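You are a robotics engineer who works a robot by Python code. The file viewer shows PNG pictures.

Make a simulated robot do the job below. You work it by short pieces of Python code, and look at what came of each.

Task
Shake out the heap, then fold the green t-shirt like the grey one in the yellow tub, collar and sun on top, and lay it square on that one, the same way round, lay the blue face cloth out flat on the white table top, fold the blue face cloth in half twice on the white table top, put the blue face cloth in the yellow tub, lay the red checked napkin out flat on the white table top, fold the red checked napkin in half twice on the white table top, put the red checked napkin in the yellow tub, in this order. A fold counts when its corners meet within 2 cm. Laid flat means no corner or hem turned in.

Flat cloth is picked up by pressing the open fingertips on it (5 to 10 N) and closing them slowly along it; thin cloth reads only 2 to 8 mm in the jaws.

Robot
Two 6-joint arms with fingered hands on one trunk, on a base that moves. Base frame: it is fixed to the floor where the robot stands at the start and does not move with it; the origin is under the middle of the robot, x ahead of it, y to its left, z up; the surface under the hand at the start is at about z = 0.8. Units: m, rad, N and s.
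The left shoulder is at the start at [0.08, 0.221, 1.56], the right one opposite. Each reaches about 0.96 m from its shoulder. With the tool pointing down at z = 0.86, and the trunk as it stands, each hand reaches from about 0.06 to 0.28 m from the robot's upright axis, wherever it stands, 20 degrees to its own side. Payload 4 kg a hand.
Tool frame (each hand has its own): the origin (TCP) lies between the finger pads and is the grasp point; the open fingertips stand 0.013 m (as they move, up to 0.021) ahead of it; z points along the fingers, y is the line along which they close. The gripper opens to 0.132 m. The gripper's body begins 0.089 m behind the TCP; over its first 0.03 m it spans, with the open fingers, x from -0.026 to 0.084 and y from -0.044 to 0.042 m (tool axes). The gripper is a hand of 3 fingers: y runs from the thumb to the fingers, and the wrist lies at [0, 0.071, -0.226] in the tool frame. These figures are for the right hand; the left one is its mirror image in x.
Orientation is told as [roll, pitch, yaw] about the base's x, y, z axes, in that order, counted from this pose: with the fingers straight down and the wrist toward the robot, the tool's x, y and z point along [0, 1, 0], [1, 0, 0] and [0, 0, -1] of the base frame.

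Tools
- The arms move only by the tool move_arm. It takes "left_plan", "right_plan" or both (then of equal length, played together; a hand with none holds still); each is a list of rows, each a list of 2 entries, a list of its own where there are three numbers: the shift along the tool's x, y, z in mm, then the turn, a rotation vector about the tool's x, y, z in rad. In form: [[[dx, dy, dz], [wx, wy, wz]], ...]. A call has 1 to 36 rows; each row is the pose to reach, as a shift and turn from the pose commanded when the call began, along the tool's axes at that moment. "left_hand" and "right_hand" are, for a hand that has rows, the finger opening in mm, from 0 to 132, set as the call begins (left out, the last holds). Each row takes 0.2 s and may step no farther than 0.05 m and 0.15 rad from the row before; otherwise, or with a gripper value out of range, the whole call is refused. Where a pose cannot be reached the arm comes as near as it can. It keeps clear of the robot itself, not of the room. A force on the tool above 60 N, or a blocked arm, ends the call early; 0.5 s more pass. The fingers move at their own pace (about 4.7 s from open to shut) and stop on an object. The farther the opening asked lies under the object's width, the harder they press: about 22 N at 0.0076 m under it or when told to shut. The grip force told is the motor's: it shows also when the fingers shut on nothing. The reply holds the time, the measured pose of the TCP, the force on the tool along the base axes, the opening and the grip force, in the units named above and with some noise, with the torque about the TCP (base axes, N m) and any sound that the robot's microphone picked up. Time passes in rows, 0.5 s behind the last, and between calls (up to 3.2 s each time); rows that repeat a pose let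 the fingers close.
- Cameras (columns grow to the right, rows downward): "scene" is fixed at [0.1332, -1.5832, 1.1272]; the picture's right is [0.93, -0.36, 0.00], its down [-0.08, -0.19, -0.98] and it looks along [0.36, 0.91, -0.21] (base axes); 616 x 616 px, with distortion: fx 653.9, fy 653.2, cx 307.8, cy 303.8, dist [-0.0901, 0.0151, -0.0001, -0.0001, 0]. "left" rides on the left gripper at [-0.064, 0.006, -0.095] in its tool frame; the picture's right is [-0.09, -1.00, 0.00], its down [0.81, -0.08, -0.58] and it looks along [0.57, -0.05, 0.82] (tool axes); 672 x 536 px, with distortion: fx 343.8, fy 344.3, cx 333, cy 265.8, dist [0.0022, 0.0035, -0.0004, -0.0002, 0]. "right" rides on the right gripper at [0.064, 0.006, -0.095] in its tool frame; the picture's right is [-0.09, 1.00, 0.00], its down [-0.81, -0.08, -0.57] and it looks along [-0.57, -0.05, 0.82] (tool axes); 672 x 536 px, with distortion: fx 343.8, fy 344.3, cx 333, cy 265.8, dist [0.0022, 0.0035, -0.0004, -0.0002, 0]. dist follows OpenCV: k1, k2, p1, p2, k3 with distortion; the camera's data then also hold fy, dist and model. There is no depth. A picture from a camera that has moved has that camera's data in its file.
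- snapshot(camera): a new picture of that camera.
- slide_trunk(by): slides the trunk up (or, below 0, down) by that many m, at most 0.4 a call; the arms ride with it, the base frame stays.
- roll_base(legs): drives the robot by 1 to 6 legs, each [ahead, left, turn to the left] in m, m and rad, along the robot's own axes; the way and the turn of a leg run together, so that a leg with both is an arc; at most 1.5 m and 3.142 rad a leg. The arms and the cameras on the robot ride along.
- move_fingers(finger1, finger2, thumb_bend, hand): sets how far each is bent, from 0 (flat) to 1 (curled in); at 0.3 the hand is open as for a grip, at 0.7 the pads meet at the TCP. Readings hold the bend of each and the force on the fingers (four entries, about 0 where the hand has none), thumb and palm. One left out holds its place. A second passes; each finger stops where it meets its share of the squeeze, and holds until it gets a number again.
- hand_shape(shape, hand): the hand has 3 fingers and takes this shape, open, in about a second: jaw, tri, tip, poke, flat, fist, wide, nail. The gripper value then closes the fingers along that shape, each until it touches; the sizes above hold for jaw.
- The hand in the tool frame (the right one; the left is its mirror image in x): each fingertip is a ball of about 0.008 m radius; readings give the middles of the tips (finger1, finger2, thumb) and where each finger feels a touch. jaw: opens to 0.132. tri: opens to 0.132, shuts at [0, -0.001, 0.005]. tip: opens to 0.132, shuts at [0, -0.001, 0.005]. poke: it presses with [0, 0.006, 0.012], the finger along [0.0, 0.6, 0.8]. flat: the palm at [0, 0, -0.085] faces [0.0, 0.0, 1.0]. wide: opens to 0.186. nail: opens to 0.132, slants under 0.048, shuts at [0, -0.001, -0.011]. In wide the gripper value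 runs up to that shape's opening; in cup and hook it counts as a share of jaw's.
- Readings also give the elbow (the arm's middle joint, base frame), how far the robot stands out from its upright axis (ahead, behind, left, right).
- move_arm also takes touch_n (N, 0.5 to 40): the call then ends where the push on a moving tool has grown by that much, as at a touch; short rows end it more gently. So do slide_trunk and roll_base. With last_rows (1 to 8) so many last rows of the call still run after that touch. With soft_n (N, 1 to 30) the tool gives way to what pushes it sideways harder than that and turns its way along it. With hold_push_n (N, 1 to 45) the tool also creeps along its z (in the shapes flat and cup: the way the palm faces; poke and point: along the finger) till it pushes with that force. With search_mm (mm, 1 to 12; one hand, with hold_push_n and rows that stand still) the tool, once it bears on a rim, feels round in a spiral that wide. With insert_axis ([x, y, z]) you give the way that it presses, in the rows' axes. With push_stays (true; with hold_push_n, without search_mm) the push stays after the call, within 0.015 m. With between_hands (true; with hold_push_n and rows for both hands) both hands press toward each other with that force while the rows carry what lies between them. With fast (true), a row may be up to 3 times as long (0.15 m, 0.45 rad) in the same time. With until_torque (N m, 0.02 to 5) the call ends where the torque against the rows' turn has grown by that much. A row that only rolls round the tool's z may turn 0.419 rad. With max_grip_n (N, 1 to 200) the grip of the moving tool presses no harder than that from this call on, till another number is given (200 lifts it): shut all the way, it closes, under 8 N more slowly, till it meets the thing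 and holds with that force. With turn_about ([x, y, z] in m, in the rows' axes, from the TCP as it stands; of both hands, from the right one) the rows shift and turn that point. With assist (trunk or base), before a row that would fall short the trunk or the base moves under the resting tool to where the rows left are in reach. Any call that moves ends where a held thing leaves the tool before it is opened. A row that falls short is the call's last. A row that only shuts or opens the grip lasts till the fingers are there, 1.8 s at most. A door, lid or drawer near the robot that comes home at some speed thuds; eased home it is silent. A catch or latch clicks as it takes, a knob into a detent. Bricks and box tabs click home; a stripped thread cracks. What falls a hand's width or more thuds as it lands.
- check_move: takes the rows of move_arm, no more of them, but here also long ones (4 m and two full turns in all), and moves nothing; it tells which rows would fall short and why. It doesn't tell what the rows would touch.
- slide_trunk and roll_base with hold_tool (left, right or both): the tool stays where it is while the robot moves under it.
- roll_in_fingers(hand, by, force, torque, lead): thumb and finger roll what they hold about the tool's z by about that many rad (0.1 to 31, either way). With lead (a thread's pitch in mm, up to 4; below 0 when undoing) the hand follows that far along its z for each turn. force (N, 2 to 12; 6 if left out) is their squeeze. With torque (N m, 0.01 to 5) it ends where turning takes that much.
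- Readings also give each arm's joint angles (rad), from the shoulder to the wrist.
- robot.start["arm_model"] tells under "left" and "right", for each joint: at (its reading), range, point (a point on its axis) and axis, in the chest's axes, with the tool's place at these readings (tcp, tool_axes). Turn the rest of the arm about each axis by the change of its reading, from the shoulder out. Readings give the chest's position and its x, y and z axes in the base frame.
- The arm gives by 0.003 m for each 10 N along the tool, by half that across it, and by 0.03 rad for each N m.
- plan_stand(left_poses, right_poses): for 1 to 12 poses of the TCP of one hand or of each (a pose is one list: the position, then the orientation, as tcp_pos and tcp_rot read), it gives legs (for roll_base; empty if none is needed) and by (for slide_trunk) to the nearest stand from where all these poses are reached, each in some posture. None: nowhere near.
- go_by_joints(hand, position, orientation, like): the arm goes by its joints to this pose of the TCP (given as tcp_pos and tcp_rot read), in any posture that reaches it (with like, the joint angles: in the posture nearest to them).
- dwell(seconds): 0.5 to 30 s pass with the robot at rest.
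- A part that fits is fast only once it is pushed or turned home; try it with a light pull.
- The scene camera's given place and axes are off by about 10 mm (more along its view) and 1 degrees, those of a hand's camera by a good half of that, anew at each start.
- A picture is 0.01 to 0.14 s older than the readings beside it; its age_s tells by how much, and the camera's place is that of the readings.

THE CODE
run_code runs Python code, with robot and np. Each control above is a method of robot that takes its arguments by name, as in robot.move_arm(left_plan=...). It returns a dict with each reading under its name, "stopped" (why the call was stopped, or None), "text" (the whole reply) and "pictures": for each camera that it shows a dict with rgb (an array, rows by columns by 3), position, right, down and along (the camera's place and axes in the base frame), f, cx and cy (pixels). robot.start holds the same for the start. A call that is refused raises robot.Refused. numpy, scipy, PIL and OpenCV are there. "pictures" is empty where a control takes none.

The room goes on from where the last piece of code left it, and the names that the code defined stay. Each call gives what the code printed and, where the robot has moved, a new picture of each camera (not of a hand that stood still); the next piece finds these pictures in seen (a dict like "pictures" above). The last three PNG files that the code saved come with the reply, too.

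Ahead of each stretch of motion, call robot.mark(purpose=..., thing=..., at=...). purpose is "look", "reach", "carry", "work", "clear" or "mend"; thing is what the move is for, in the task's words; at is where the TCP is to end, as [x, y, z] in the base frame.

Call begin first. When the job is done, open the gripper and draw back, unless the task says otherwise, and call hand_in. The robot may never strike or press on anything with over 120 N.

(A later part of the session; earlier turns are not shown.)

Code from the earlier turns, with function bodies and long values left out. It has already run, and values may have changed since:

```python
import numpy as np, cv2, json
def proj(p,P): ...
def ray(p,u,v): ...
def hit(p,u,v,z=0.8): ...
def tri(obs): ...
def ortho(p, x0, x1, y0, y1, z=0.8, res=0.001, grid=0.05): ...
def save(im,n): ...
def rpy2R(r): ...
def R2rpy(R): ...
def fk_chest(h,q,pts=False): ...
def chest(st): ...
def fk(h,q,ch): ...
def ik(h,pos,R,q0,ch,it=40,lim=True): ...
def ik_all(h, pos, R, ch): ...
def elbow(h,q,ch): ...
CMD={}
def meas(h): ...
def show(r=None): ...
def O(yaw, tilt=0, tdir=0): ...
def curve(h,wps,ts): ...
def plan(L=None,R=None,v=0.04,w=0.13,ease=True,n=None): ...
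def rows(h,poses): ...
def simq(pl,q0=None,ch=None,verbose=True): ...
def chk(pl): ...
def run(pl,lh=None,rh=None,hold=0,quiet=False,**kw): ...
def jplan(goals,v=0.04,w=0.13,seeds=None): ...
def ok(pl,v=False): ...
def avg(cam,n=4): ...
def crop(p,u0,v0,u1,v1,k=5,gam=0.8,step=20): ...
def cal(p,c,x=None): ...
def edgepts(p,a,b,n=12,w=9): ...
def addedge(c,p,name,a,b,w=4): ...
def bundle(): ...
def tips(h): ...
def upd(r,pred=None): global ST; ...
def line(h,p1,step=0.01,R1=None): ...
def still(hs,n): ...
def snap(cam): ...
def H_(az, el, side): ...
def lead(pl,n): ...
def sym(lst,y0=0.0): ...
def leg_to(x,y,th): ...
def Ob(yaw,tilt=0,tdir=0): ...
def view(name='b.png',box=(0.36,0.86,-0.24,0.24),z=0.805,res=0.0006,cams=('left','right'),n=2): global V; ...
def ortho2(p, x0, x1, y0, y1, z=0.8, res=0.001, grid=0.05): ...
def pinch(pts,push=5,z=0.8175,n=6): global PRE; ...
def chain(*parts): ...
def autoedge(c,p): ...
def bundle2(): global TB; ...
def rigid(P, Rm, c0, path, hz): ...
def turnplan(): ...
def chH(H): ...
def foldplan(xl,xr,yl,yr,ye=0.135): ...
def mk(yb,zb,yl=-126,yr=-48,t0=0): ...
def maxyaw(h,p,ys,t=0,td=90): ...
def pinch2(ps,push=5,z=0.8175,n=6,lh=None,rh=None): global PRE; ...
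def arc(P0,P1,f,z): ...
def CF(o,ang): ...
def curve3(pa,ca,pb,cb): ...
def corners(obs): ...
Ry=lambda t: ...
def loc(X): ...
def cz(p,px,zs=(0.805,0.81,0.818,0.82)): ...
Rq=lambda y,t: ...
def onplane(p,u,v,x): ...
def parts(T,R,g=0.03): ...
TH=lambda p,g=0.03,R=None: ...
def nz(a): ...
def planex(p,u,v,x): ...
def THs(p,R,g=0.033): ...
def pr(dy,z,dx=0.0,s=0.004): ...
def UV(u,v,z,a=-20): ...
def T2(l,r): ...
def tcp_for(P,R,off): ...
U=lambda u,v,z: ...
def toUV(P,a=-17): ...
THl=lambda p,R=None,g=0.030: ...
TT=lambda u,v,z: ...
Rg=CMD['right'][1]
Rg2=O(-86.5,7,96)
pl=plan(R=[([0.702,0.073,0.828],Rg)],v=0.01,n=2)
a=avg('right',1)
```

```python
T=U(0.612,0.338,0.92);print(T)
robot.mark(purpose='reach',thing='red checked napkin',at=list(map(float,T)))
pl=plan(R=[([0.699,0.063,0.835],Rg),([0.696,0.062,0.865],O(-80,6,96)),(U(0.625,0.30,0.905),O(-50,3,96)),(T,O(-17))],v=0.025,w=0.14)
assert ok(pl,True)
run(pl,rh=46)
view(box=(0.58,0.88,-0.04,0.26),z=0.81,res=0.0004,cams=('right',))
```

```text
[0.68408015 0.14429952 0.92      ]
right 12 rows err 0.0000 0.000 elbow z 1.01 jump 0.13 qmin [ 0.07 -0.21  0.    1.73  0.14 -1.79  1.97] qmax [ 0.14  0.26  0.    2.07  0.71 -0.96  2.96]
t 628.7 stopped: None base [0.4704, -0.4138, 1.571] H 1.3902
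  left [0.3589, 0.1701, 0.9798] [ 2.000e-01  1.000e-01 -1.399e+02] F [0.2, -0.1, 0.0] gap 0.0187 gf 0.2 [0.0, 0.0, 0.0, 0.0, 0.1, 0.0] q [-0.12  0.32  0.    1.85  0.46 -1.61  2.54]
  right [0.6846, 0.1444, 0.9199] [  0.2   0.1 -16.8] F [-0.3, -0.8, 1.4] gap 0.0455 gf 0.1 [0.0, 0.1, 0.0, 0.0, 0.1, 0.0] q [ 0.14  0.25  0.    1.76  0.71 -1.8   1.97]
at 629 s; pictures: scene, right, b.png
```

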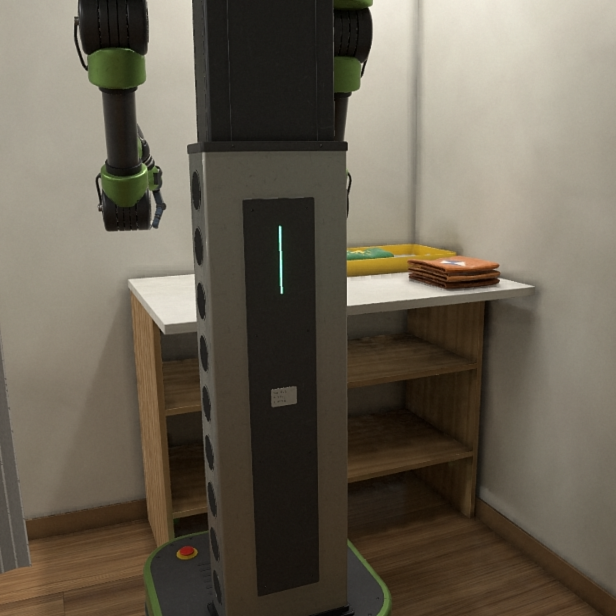

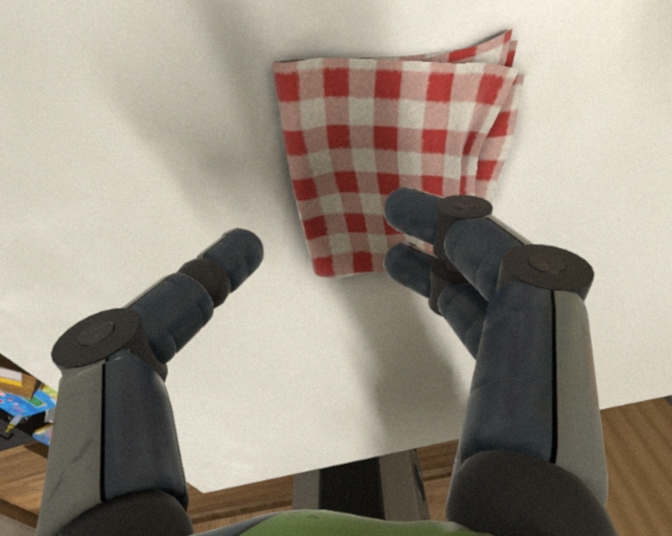

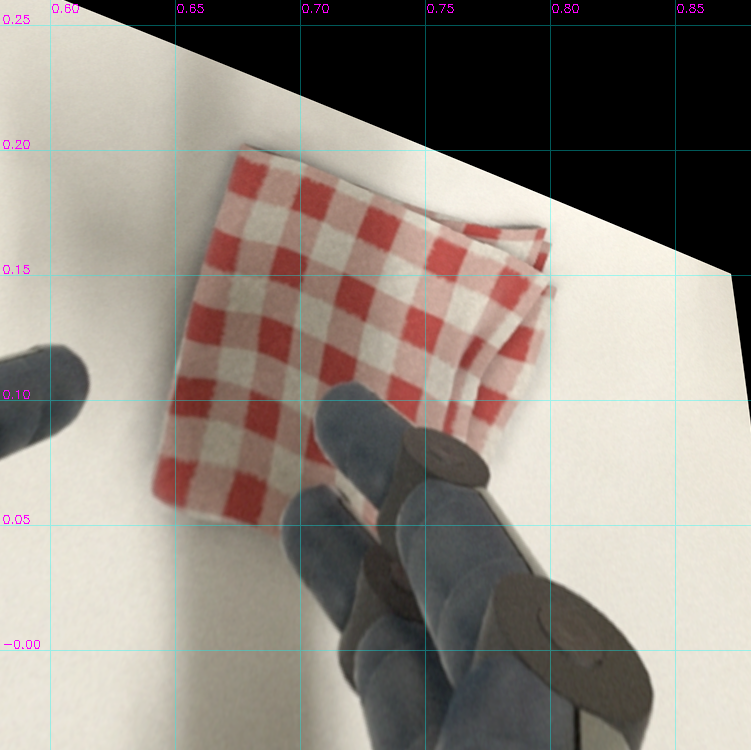

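```python
a=cal(avg('right',6),'right');A1=a
save(crop(a,400,15,540,215,6),'a.png')
b=cal(avg('left',3),'left');save(crop(b,430,320,560,470,6),'b.png')
```

```text
at 629 s; pictures: a.png, b.png
```

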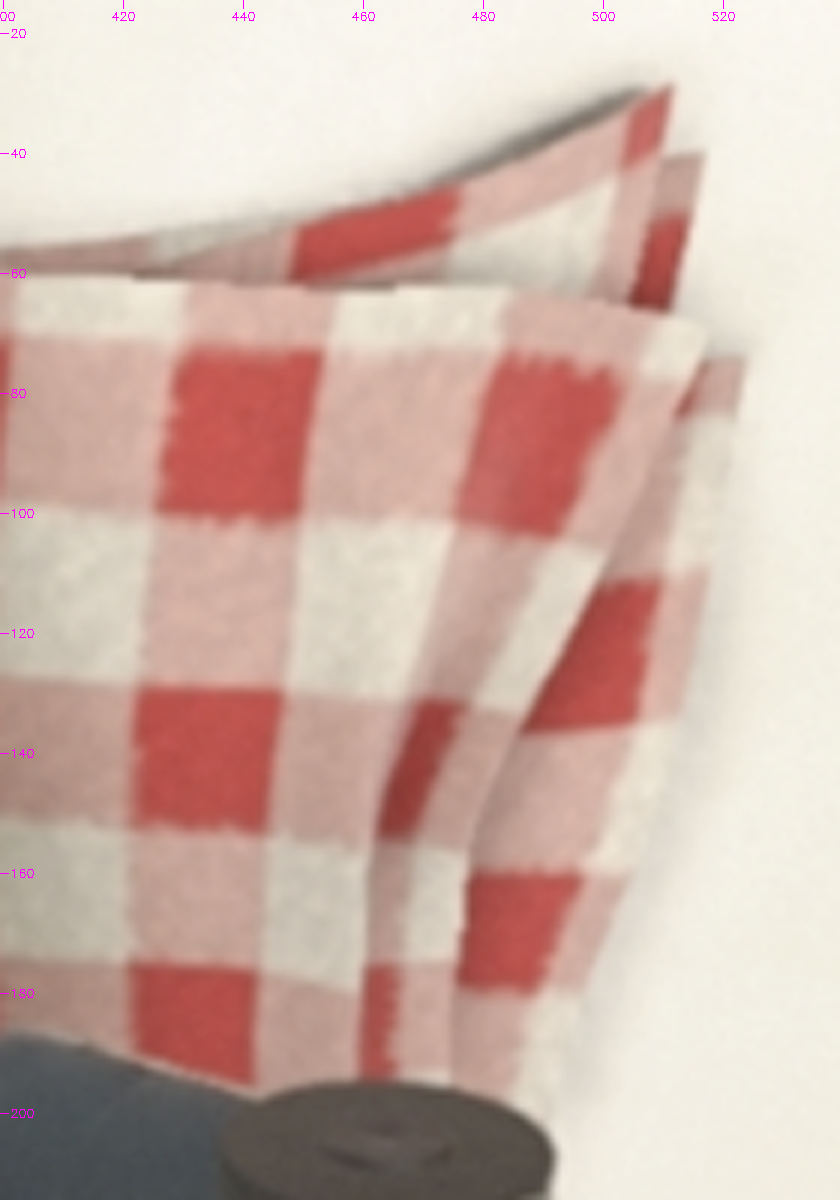

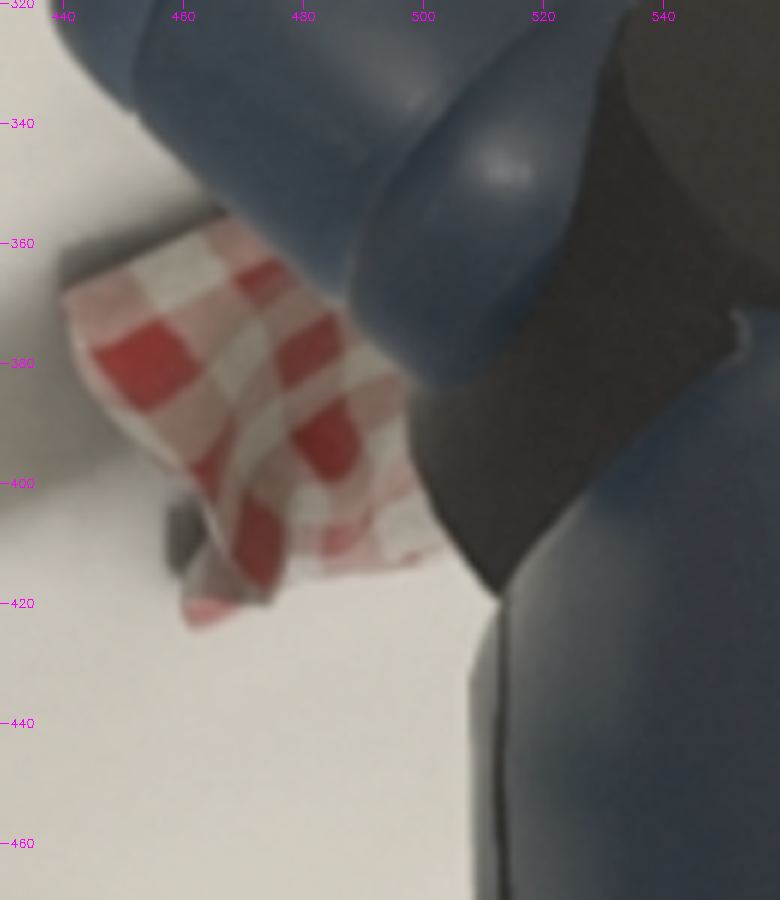

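```python
C=[hit(a,517,40,0.802),hit(a,511.5,28.5,0.806),hit(a,524,74,0.806),hit(a,517.5,70,0.81)]
for c in C: print(c.round(4),np.round(toUV(c),4))
print(np.round([[np.linalg.norm(p-q)*1000 for p in C] for q in C],1))
for px,z in [((274,62),0.808),((316,274),0.812),((293,165),0.81),((478,160),0.822),((504,160),0.81)]: print(px,np.round(toUV(hit(a,*px,z)),4))
```

```text
[0.8037 0.1611 0.802 ] [0.7215 0.3891 0.802 ]
[0.7999 0.1683 0.806 ] [0.7158 0.3948 0.806 ]
[0.8043 0.1438 0.806 ] [0.7271 0.3727 0.806 ]
[0.7995 0.1483 0.81  ] [0.7212 0.3756 0.81  ]
[[ 0.   9.  17.8 15.7]
 [ 9.   0.  24.8 20.4]
 [17.8 24.8  0.   7.7]
 [15.7 20.4  7.7  0. ]]
(274, 62) [0.5884 0.3914 0.808 ]
(316, 274) [0.5948 0.2494 0.812 ]
(293, 165) [0.5901 0.3347 0.81  ]
(478, 160) [0.7024 0.3316 0.822 ]
(504, 160) [0.7234 0.3258 0.81  ]
at 629 s; pictures: none, as the robot has not moved
```

```python
Rs=O(-14,8,-14);T=U(0.603,0.323,0.815);print(T,parts(T,Rs,0.03))
robot.mark(purpose='reach',thing='red checked napkin',at=list(map(float,T)))
pl=plan(R=[(U(0.602,0.324,0.85),Rs),(U(0.603,0.323,0.8185),None)],v=0.018)
assert ok(pl,True)
run(pl,rh=30,quiet=True)
run(still(['right'],2),hold_push_n=6)
a=cal(avg('right',2),'right');save(a['rgb'],'a.png')
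```

```text
[0.67108783 0.1325863  0.815     ] {'thumb': array([0.649, 0.138, 0.808]), 'f1': array([0.697, 0.139, 0.813]), 'f2': array([0.691, 0.115, 0.813]), 'tknuck': array([0.612, 0.147, 0.855]), 'cam': array([0.684, 0.216, 0.915]), 'wrist': array([0.709, 0.123, 1.049])}
right 8 rows err 0.0001 0.000 elbow z 1.03 jump 0.04 qmin [ 0.04  0.2   0.    1.54  0.55 -1.79  1.83] qmax [ 0.13  0.25  0.    1.73  0.69 -1.61  1.96]
t 631.4 stopped: None base [0.4704, -0.4138, 1.571] H 1.3902
  left [0.3588, 0.1701, 0.9799] [ 2.0e-01  1.0e-01 -1.4e+02] F [0.1, -0.2, 0.3] gap 0.0187 gf 0.1 [0.1, 0.0, 0.1, 0.0, 0.0, 0.0] q [-0.12  0.32  0.    1.85  0.46 -1.61  2.54]
  right [0.6705, 0.1324, 0.8179] [ -0.2  -7.9 -14.2] F [-0.5, -1.1, 4.1] gap 0.0299 gf 0.1 [0.0, 0.0, 0.0, 0.0, 2.6, 0.1] q [ 0.04  0.19  0.    1.56  0.55 -1.61  1.84]
at 631 s; pictures: scene, right, a.png
```

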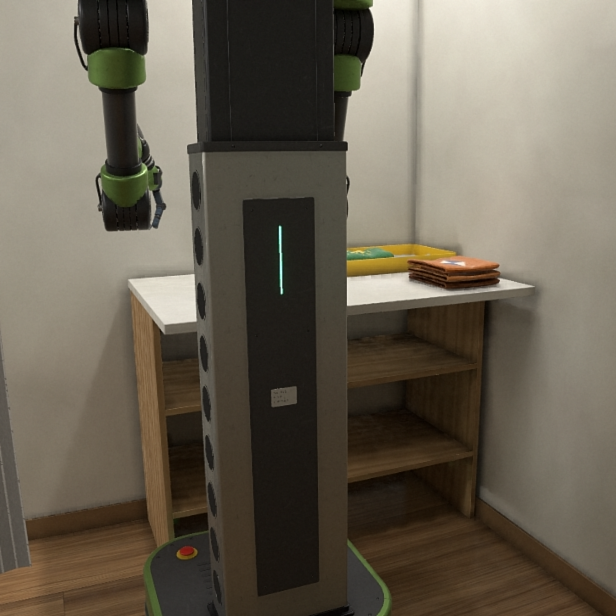

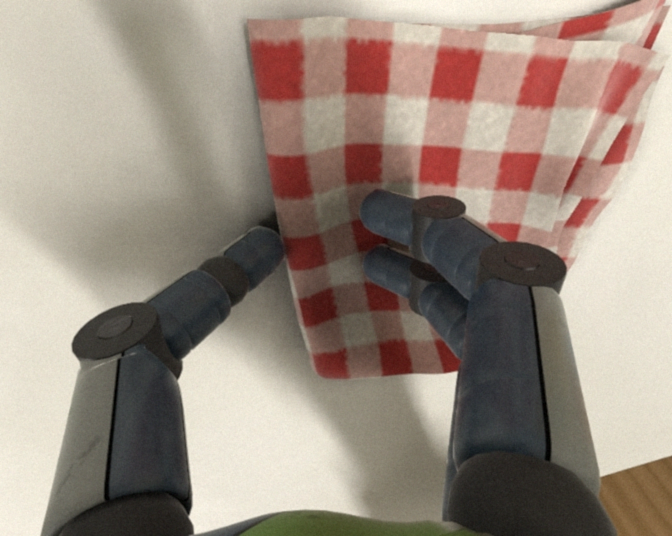

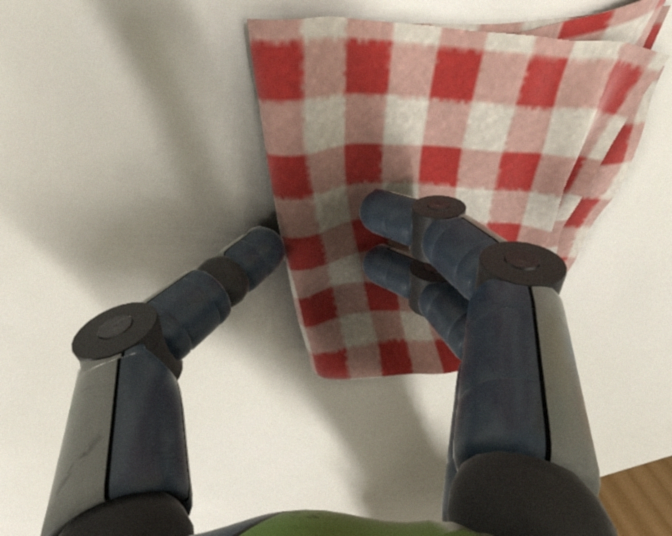

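```python
r=run(still(['right'],7),rh=0,hold_push_n=7)
print(r['right_fingertips'])
a=avg('right',2);save(a['rgb'],'a.png')
```

```text
t 634.9 stopped: None base [0.4704, -0.4138, 1.571] H 1.3902
  left [0.3587, 0.1699, 0.9799] [ 2.0e-01  1.0e-01 -1.4e+02] F [0.0, -0.4, 0.3] gap 0.0187 gf 0.1 [0.0, 0.0, 0.0, 0.0, 0.0, 0.1] q [-0.12  0.32  0.    1.85  0.46 -1.61  2.54]
  right [0.671, 0.132, 0.8168] [  0.   -8.  -14.3] F [-1.2, -1.3, 6.1] gap 0.0 gf 22.6 [0.0, 0.0, 0.1, 0.0, 0.0, 0.1] q [ 0.04  0.19  0.    1.55  0.55 -1.61  1.84]
[[0.0124, 0.0021, 0.0064], [-0.0118, 0.0041, 0.0049], [-0.0004, -0.0083, 0.0039]]
at 635 s; pictures: scene, right, a.png
```

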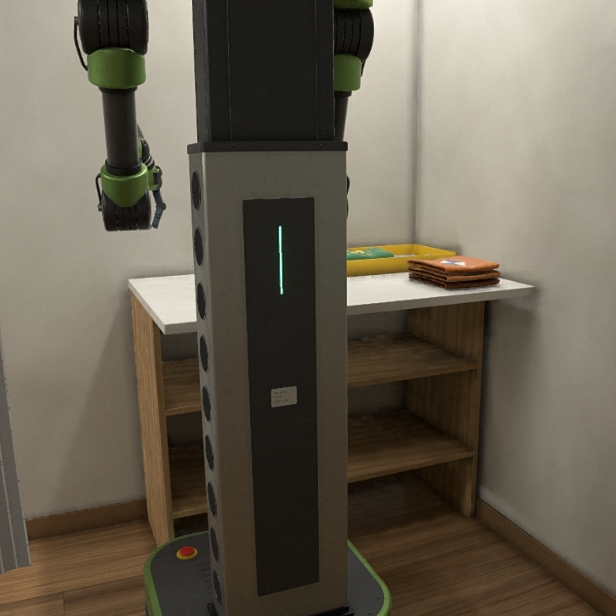

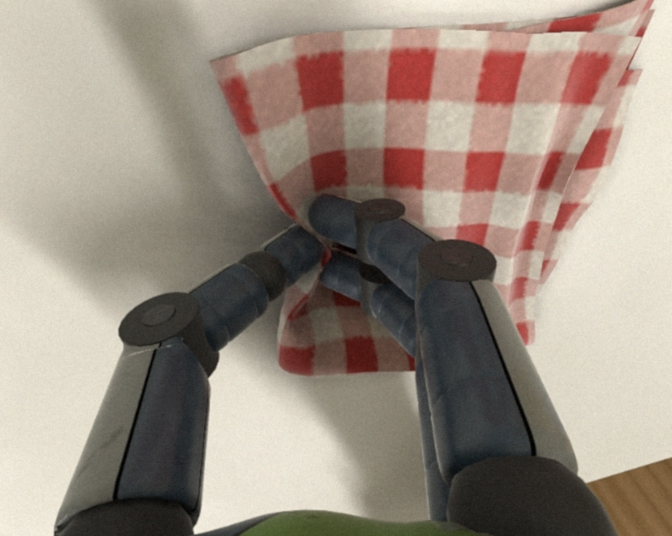

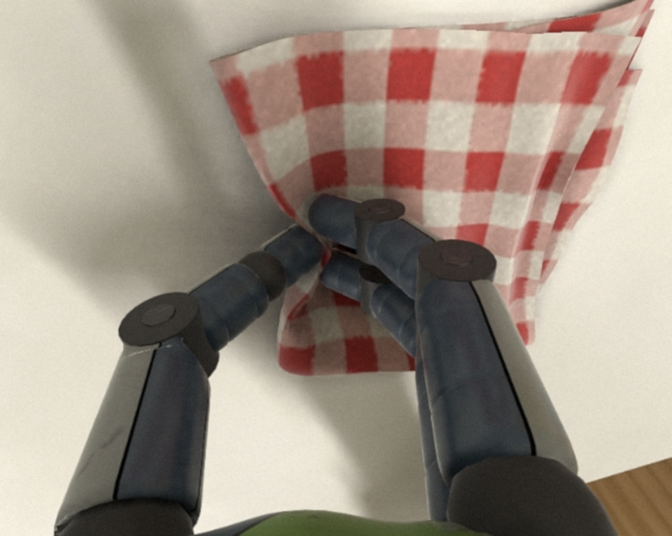

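```python
T=U(0.635,0.323,0.885)
robot.mark(purpose='mend',thing='red checked napkin',at=list(map(float,T)))
pl=plan(R=[(U(0.607,0.323,0.84),Rs),(T,O(-14,2,-14))],v=0.015)
assert ok(pl)
r=run(pl)
print(r['right_fingertips'])
b=cal(avg('left',3),'left');save(crop(b,400,300,600,500,4),'b.png')
```

```text
t 636.8 stopped: None base [0.4704, -0.4138, 1.571] H 1.3902
  left [0.3589, 0.1702, 0.9798] [ 2.000e-01  1.000e-01 -1.399e+02] F [0.3, -0.3, 0.2] gap 0.0187 gf 0.0 [0.0, 0.0, 0.0, 0.0, 0.1, 0.0] q [-0.12  0.32  0.    1.85  0.46 -1.61  2.54]
  right [0.7021, 0.1233, 0.8827] [  0.   -1.9 -13.7] F [-0.5, -1.1, 0.9] gap 0.0 gf 22.6 [0.0, 0.0, 0.0, 0.0, 0.1, 0.1] q [ 0.17  0.19  0.    1.73  0.68 -1.8   1.85]
[[0.0118, 0.0038, 0.0062], [-0.0114, 0.003, 0.0048], [-0.0002, -0.0078, 0.0033]]
at 637 s; pictures: scene, right, b.png
```

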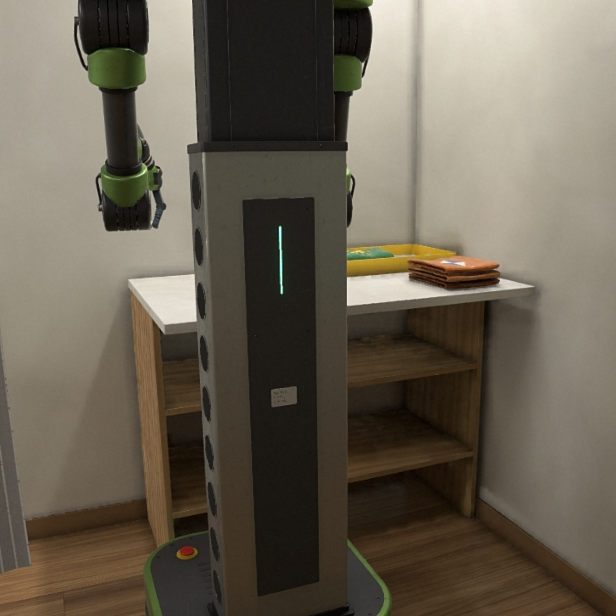

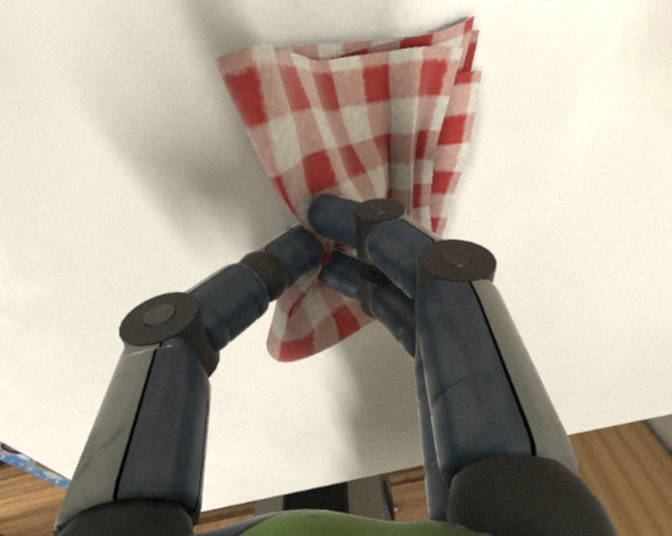

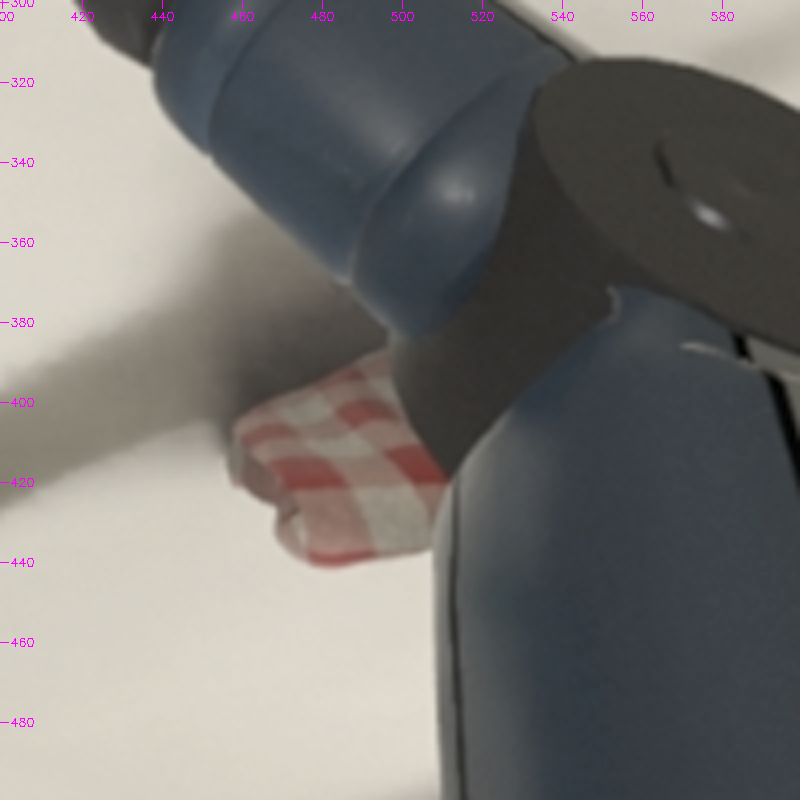

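```python
T=U(0.675,0.323,0.965)
pL=np.array([0.40,0.15,0.95])
pl=plan(R=[(U(0.66,0.323,0.925),O(-14)),(T,None)],L=[((CMD['left'][0]+pL)/2,O(-122)),(pL,O(-104))],v=0.018,w=0.1)
assert ok(pl)
r=run(pl,lh=60,hold=2)
print(r['right_fingertips'])
b=cal(avg('left',3),'left');save(crop(b,230,330,450,536,4),'b.png')
```

```text
left hand would fall short: row 6, 7, 8 (row 6: joint 6 at its end (1 is at the shoulder); short by 0.005 m and 0.052 rad; no clear posture reaches the last pose from here; it does with the base 0.1 m ahead and 0.0 to the left; it does with the tool turned by [0.07, 0.262, 0.0] rad about the base axes; with assist the robot looks for a place from which the rows are in reach)
left fingertips at the last pose, as now bent (base frame): [[0.384, 0.135, 0.945], [0.408, 0.129, 0.945], [0.405, 0.169, 0.945]]
right fingertips at the last pose, as now bent (base frame): [[0.746, 0.122, 0.959], [0.74, 0.099, 0.96], [0.732, 0.113, 0.961]]
left 8 rows err 0.0181 0.199 elbow z 1.03 jump 0.11 qmin [-0.31  0.24  0.    1.84 -0.04 -1.58  2.57] qmax [-0.13  0.32  0.    1.88  0.43 -1.41  3.  ]
right 8 rows err 0.0007 0.003 elbow z 1.03 jump 0.04 qmin [ 0.18  0.2   0.    1.72  0.69 -2.01  1.85] qmax [ 0.27  0.27  0.    1.87  0.79 -1.81  1.94]
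Traceback (most recent call last):
  File "code262", line 4, in <module>
    assert ok(pl)
           ~~^^^^
AssertionError
at 637 s; pictures: scene
```

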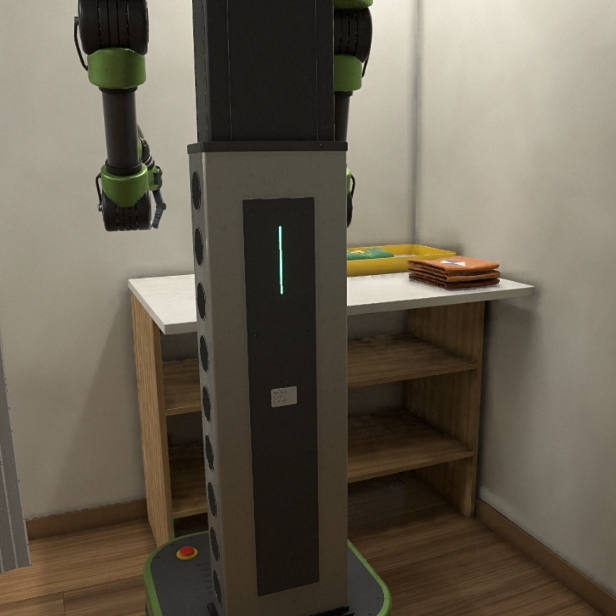

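```python
T=U(0.675,0.323,0.965)
pL=np.array([0.42,0.235,0.95])
pl=plan(R=[(U(0.66,0.323,0.925),O(-14)),(T,None)],L=[((CMD['left'][0]+pL)/2,O(-132)),(pL,O(-125))],v=0.018,w=0.1)
assert ok(pl,True)
r=run(pl,lh=70,hold=2)
print(r['right_fingertips'])
b=cal(avg('left',3),'left');save(crop(b,260,330,480,536,4),'b.png')
```

```text
left 7 rows err 0.0001 0.000 elbow z 1.05 jump 0.06 qmin [-0.25  0.33  0.    1.53  0.24 -1.58  2.56] qmax [-0.13  0.46  0.    1.81  0.44 -1.33  2.8 ]
right 7 rows err 0.0007 0.003 elbow z 1.03 jump 0.04 qmin [ 0.18  0.2   0.    1.73  0.69 -2.01  1.85] qmax [ 0.27  0.27  0.    1.87  0.79 -1.81  1.94]
t 639.0 stopped: None base [0.4704, -0.4138, 1.571] H 1.3902
  left [0.4204, 0.2351, 0.9497] [ 0.000e+00 -1.000e-01 -1.252e+02] F [-0.1, -0.7, 0.5] gap 0.0697 gf 0.0 [0.0, 0.0, 0.0, 0.0, 0.1, 0.0] q [-0.26  0.45  0.    1.56  0.24 -1.34  2.8 ]
  right [0.7397, 0.112, 0.9641] [ -0.2  -0.2 -14.1] F [-0.3, -0.5, 0.8] gap 0.0 gf 21.7 [0.0, 0.0, 0.1, 0.0, 0.0, 0.1] q [ 0.27  0.26  0.    1.89  0.79 -2.02  1.95]
[[0.0118, 0.0038, 0.0062], [-0.0114, 0.003, 0.0048], [-0.0002, -0.0078, 0.0033]]
at 640 s; pictures: scene, right, left, b.png
```

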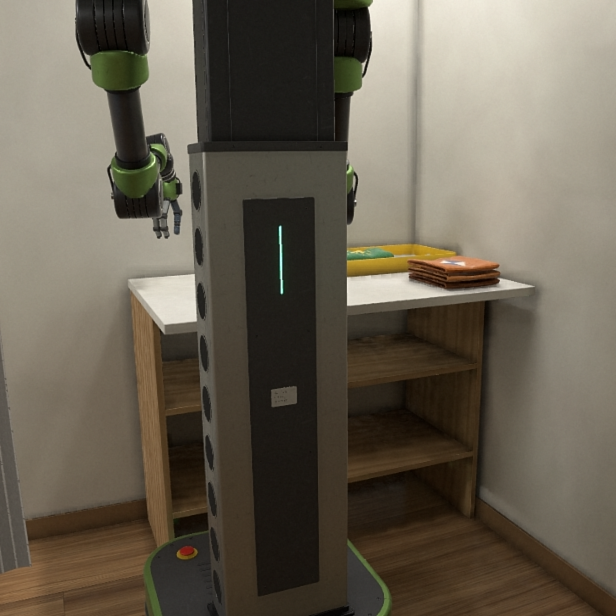

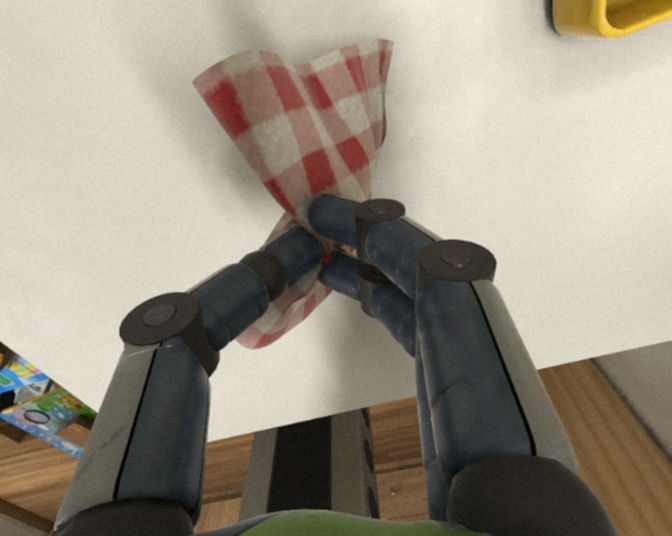

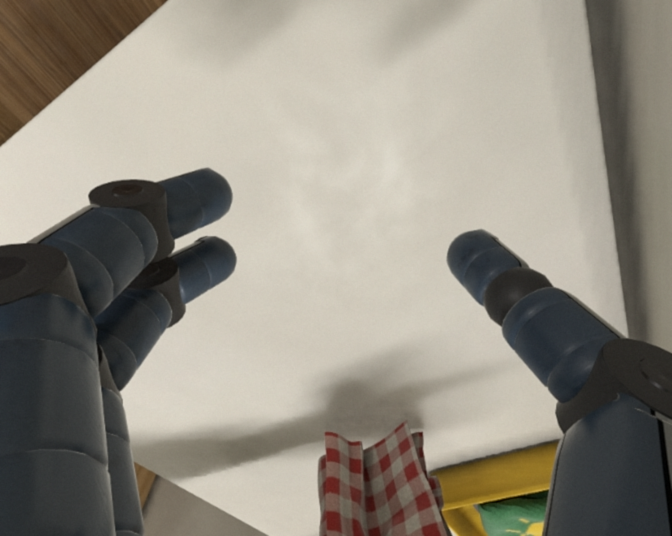

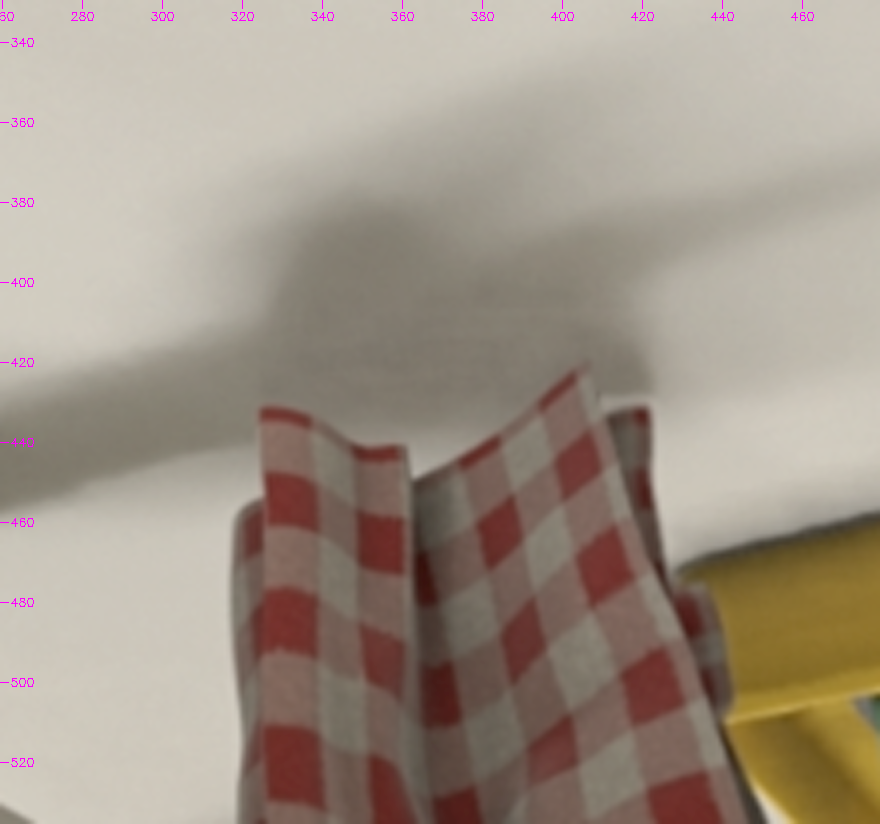

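```python
PR=cal(avg('right',5),'right');PL=cal(avg('left',5),'left')
save(crop(PR,180,20,420,240,4),'a.png');save(crop(PL,380,405,470,536,8,0.7),'b.png')
for px in [(393,41),(385,140),(193,80)]:
    print(px,[ (round(z,3),proj(PL,hit(PR,*px,z)).round(0)) for z in (0.82,0.83,0.84,0.85,0.86,0.92)])
for px in [(408,421),(422,431),(325,432)]:
    print(px,[ (round(z,3),proj(PR,hit(PL,*px,z)).round(0),np.round(toUV(hit(PL,*px,z)),3)) for z in (0.82,0.83,0.84)])
```

```text
(393, 41) [(0.82, array([428., 448.])), (0.83, array([430., 456.])), (0.84, array([432., 464.])), (0.85, array([434., 472.])), (0.86, array([437., 481.])), (0.92, array([454., 544.]))]
(385, 140) [(0.82, array([380., 451.])), (0.83, array([383., 459.])), (0.84, array([386., 467.])), (0.85, array([390., 475.])), (0.86, array([393., 484.])), (0.92, array([417., 546.]))]
(193, 80) [(0.82, array([406., 387.])), (0.83, array([409., 397.])), (0.84, array([412., 408.])), (0.85, array([415., 420.])), (0.86, array([419., 431.])), (0.92, array([442., 513.]))]
(408, 421) [(0.82, array([292.,  81.]), array([0.654, 0.362, 0.82 ])), (0.83, array([263.,  85.]), array([0.637, 0.361, 0.83 ])), (0.84, array([232.,  90.]), array([0.62 , 0.361, 0.84 ]))]
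(422, 431) [(0.82, array([328.,  54.]), array([0.678, 0.376, 0.82 ])), (0.83, array([298.,  58.]), array([0.66 , 0.375, 0.83 ])), (0.84, array([265.,  63.]), array([0.642, 0.374, 0.84 ]))]
(325, 432) [(0.82, array([311., 217.]), array([0.659, 0.264, 0.82 ])), (0.83, array([288., 219.]), array([0.641, 0.268, 0.83 ])), (0.84, array([263., 222.]), array([0.624, 0.272, 0.84 ]))]
at 640 s; pictures: a.png, b.png
```

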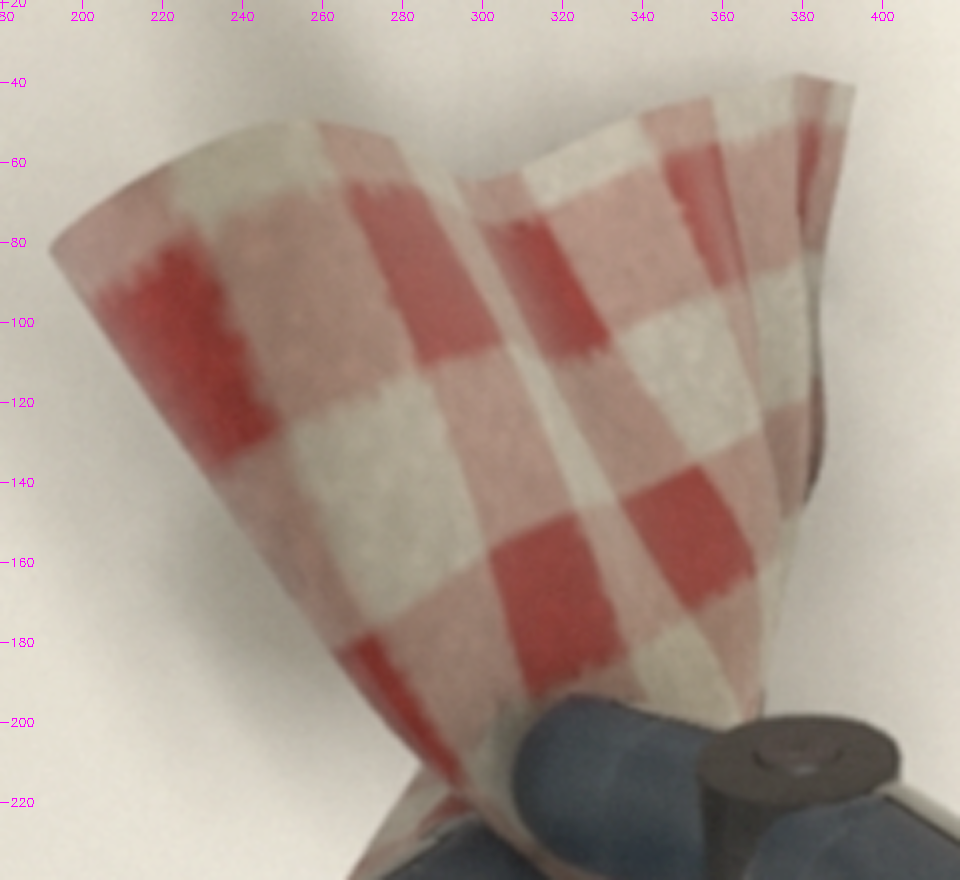

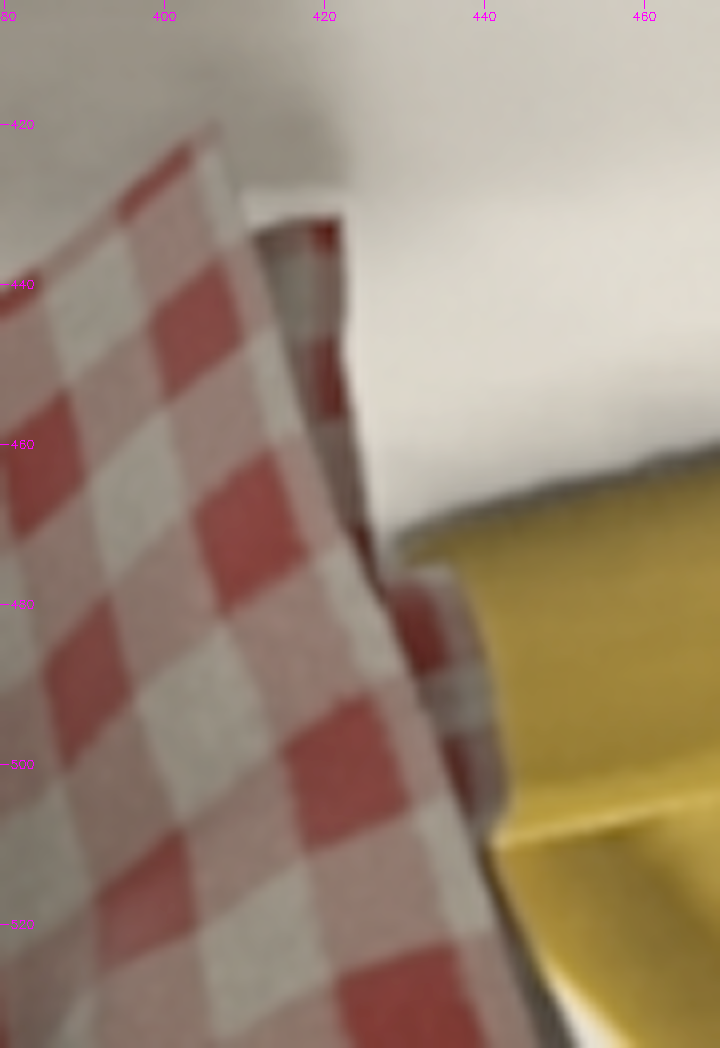

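```python
T=U(0.555,0.323,0.824)
robot.mark(purpose='mend',thing='red checked napkin',at=list(map(float,T)))
pl=plan(R=[(U(0.66,0.323,0.942),O(-14,8,-14)),(U(0.625,0.323,0.905),O(-14,16,-14)),(U(0.585,0.323,0.86),O(-14,20,-14)),(T,O(-14,20,-14))],v=0.016,w=0.08)
assert ok(pl,True)
r=run(pl)
```

```text
right 14 rows err 0.0001 0.000 elbow z 1.04 jump 0.08 qmin [-0.15  0.25  0.    1.44  0.32 -2.    1.93] qmax [ 0.25  0.29  0.    1.87  0.75 -1.59  2.  ]
t 643.2 stopped: None base [0.4704, -0.4138, 1.571] H 1.3902
  left [0.4199, 0.235, 0.9497] [   0.     0.  -125.3] F [-0.1, -0.6, 0.5] gap 0.0697 gf 0.0 [0.0, 0.0, 0.1, 0.0, 0.0, 0.1] q [-0.26  0.45  0.    1.56  0.24 -1.34  2.8 ]
  right [0.6249, 0.1463, 0.8258] [  0.3 -20.1 -14.3] F [-0.3, -1.7, 1.9] gap 0.0 gf 21.5 [0.0, 0.0, 0.0, 0.1, 0.0, 0.0] q [-0.16  0.28  0.    1.48  0.32 -1.6   2.01]
at 643 s; pictures: scene, right
```

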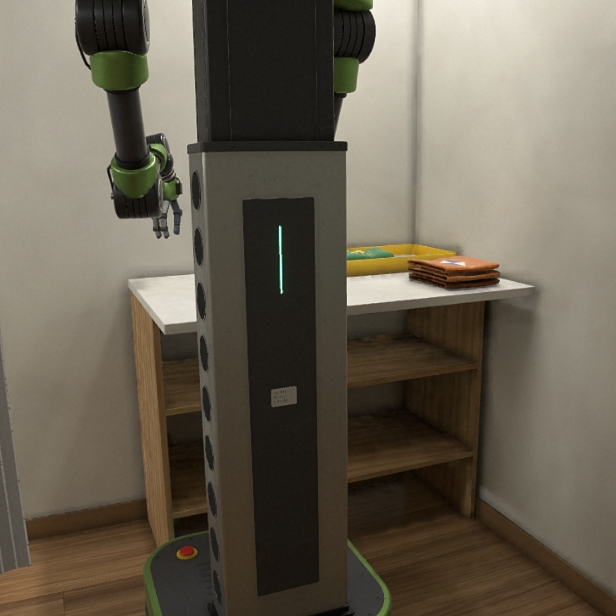

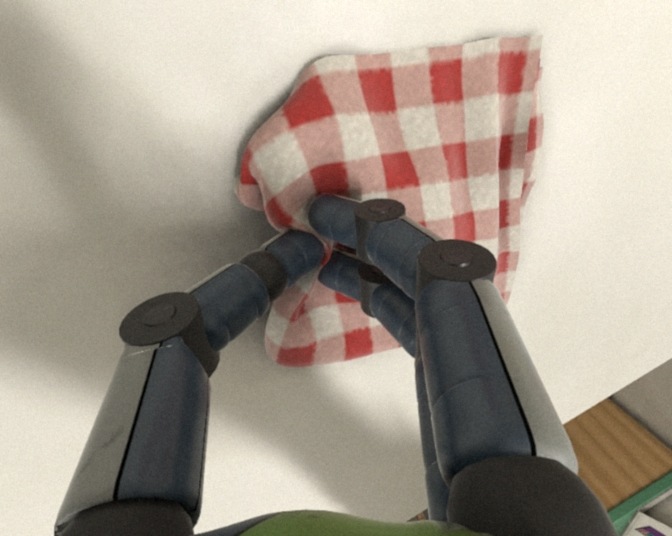

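```python
PR=cal(avg('right',4),'right');PL=cal(avg('left',5),'left')
save(crop(PR,220,20,560,380,3),'a.png');save(crop(PL,280,290,480,480,5,0.8),'b.png')
```

```text
at 643 s; pictures: a.png, b.png
```

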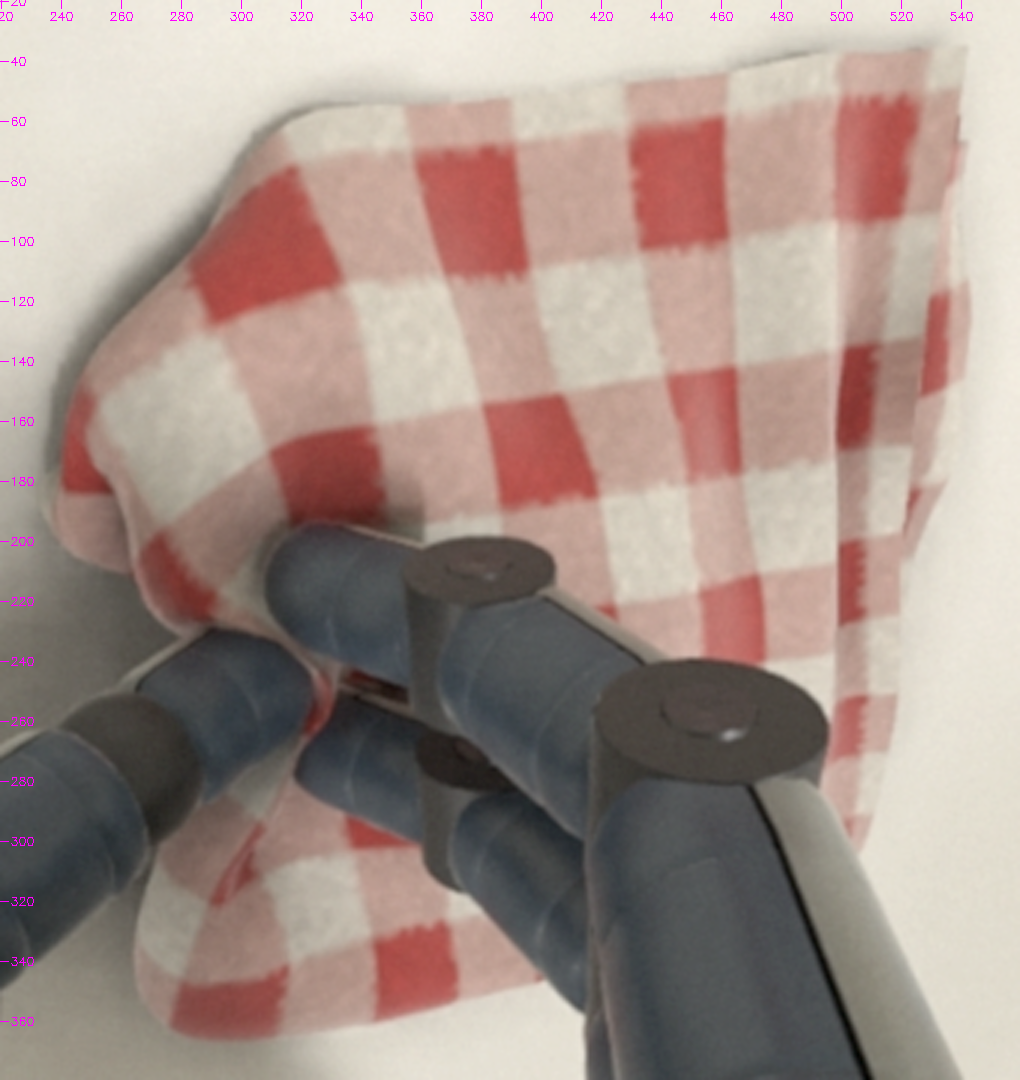

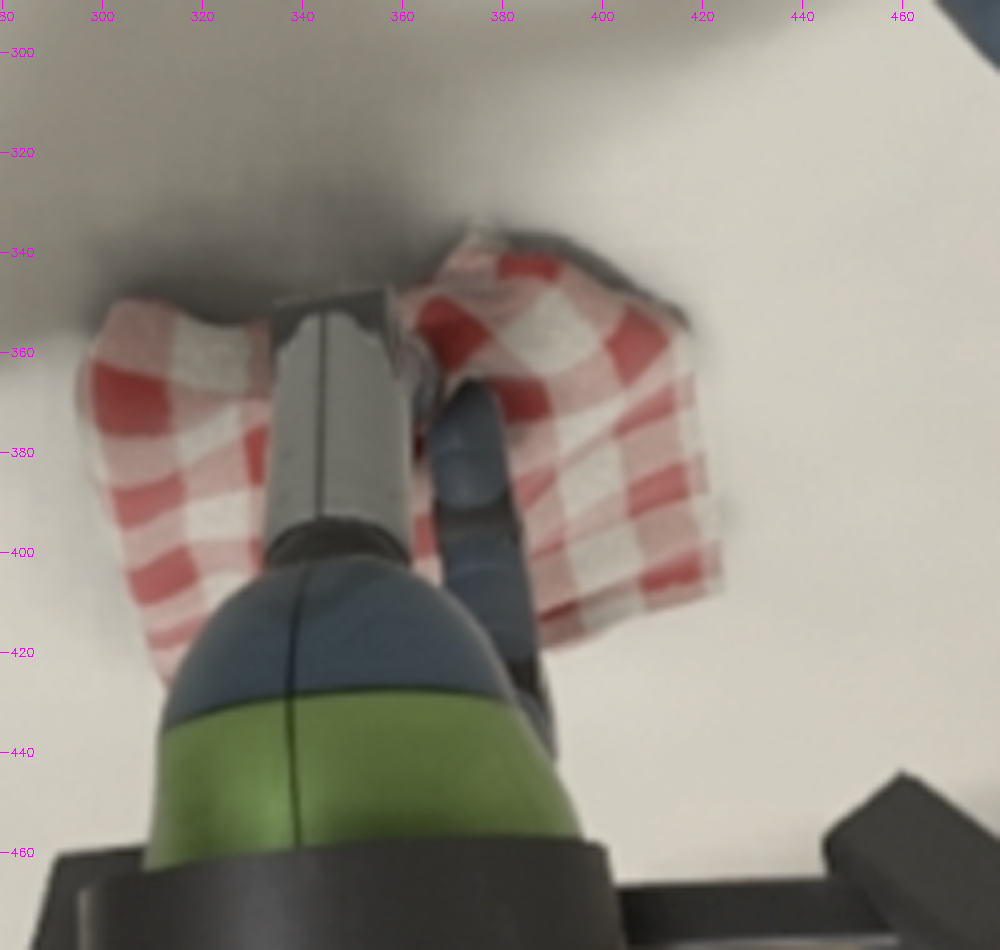

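```python
T=U(0.555,0.27,0.872)
robot.mark(purpose='mend',thing='red checked napkin',at=list(map(float,T)))
pl=plan(R=[(U(0.565,0.318,0.86),O(-14,16,-14)),(U(0.565,0.298,0.88),O(-14,14,-14)),(T,None)],v=0.016,w=0.08)
assert ok(pl,True)
r=run(pl)
PR=cal(avg('right',3),'right');PL=cal(avg('left',5),'left')
save(crop(PL,220,290,460,500,4,0.8),'b.png')
```

```text
right 8 rows err 0.0002 0.000 elbow z 1.03 jump 0.06 qmin [-0.15  0.16  0.    1.47  0.33 -1.74  2.  ] qmax [-0.1   0.29  0.    1.76  0.43 -1.61  2.08]
t 645.5 stopped: None base [0.4704, -0.4138, 1.571] H 1.3902
  left [0.4199, 0.2351, 0.9496] [   0.     0.  -125.3] F [-0.1, -0.7, 0.6] gap 0.0697 gf 0.1 [0.0, 0.1, 0.0, 0.0, 0.0, 0.1] q [-0.26  0.45  0.    1.56  0.24 -1.34  2.8 ]
  right [0.6104, 0.0965, 0.8724] [ -0.5 -14.1 -13.6] F [-0.4, -1.2, 1.8] gap 0.0 gf 21.9 [0.0, 0.0, 0.0, 0.1, 0.0, 0.0] q [-0.15  0.15  0.    1.78  0.42 -1.73  2.08]
at 646 s; pictures: scene, right, b.png
```

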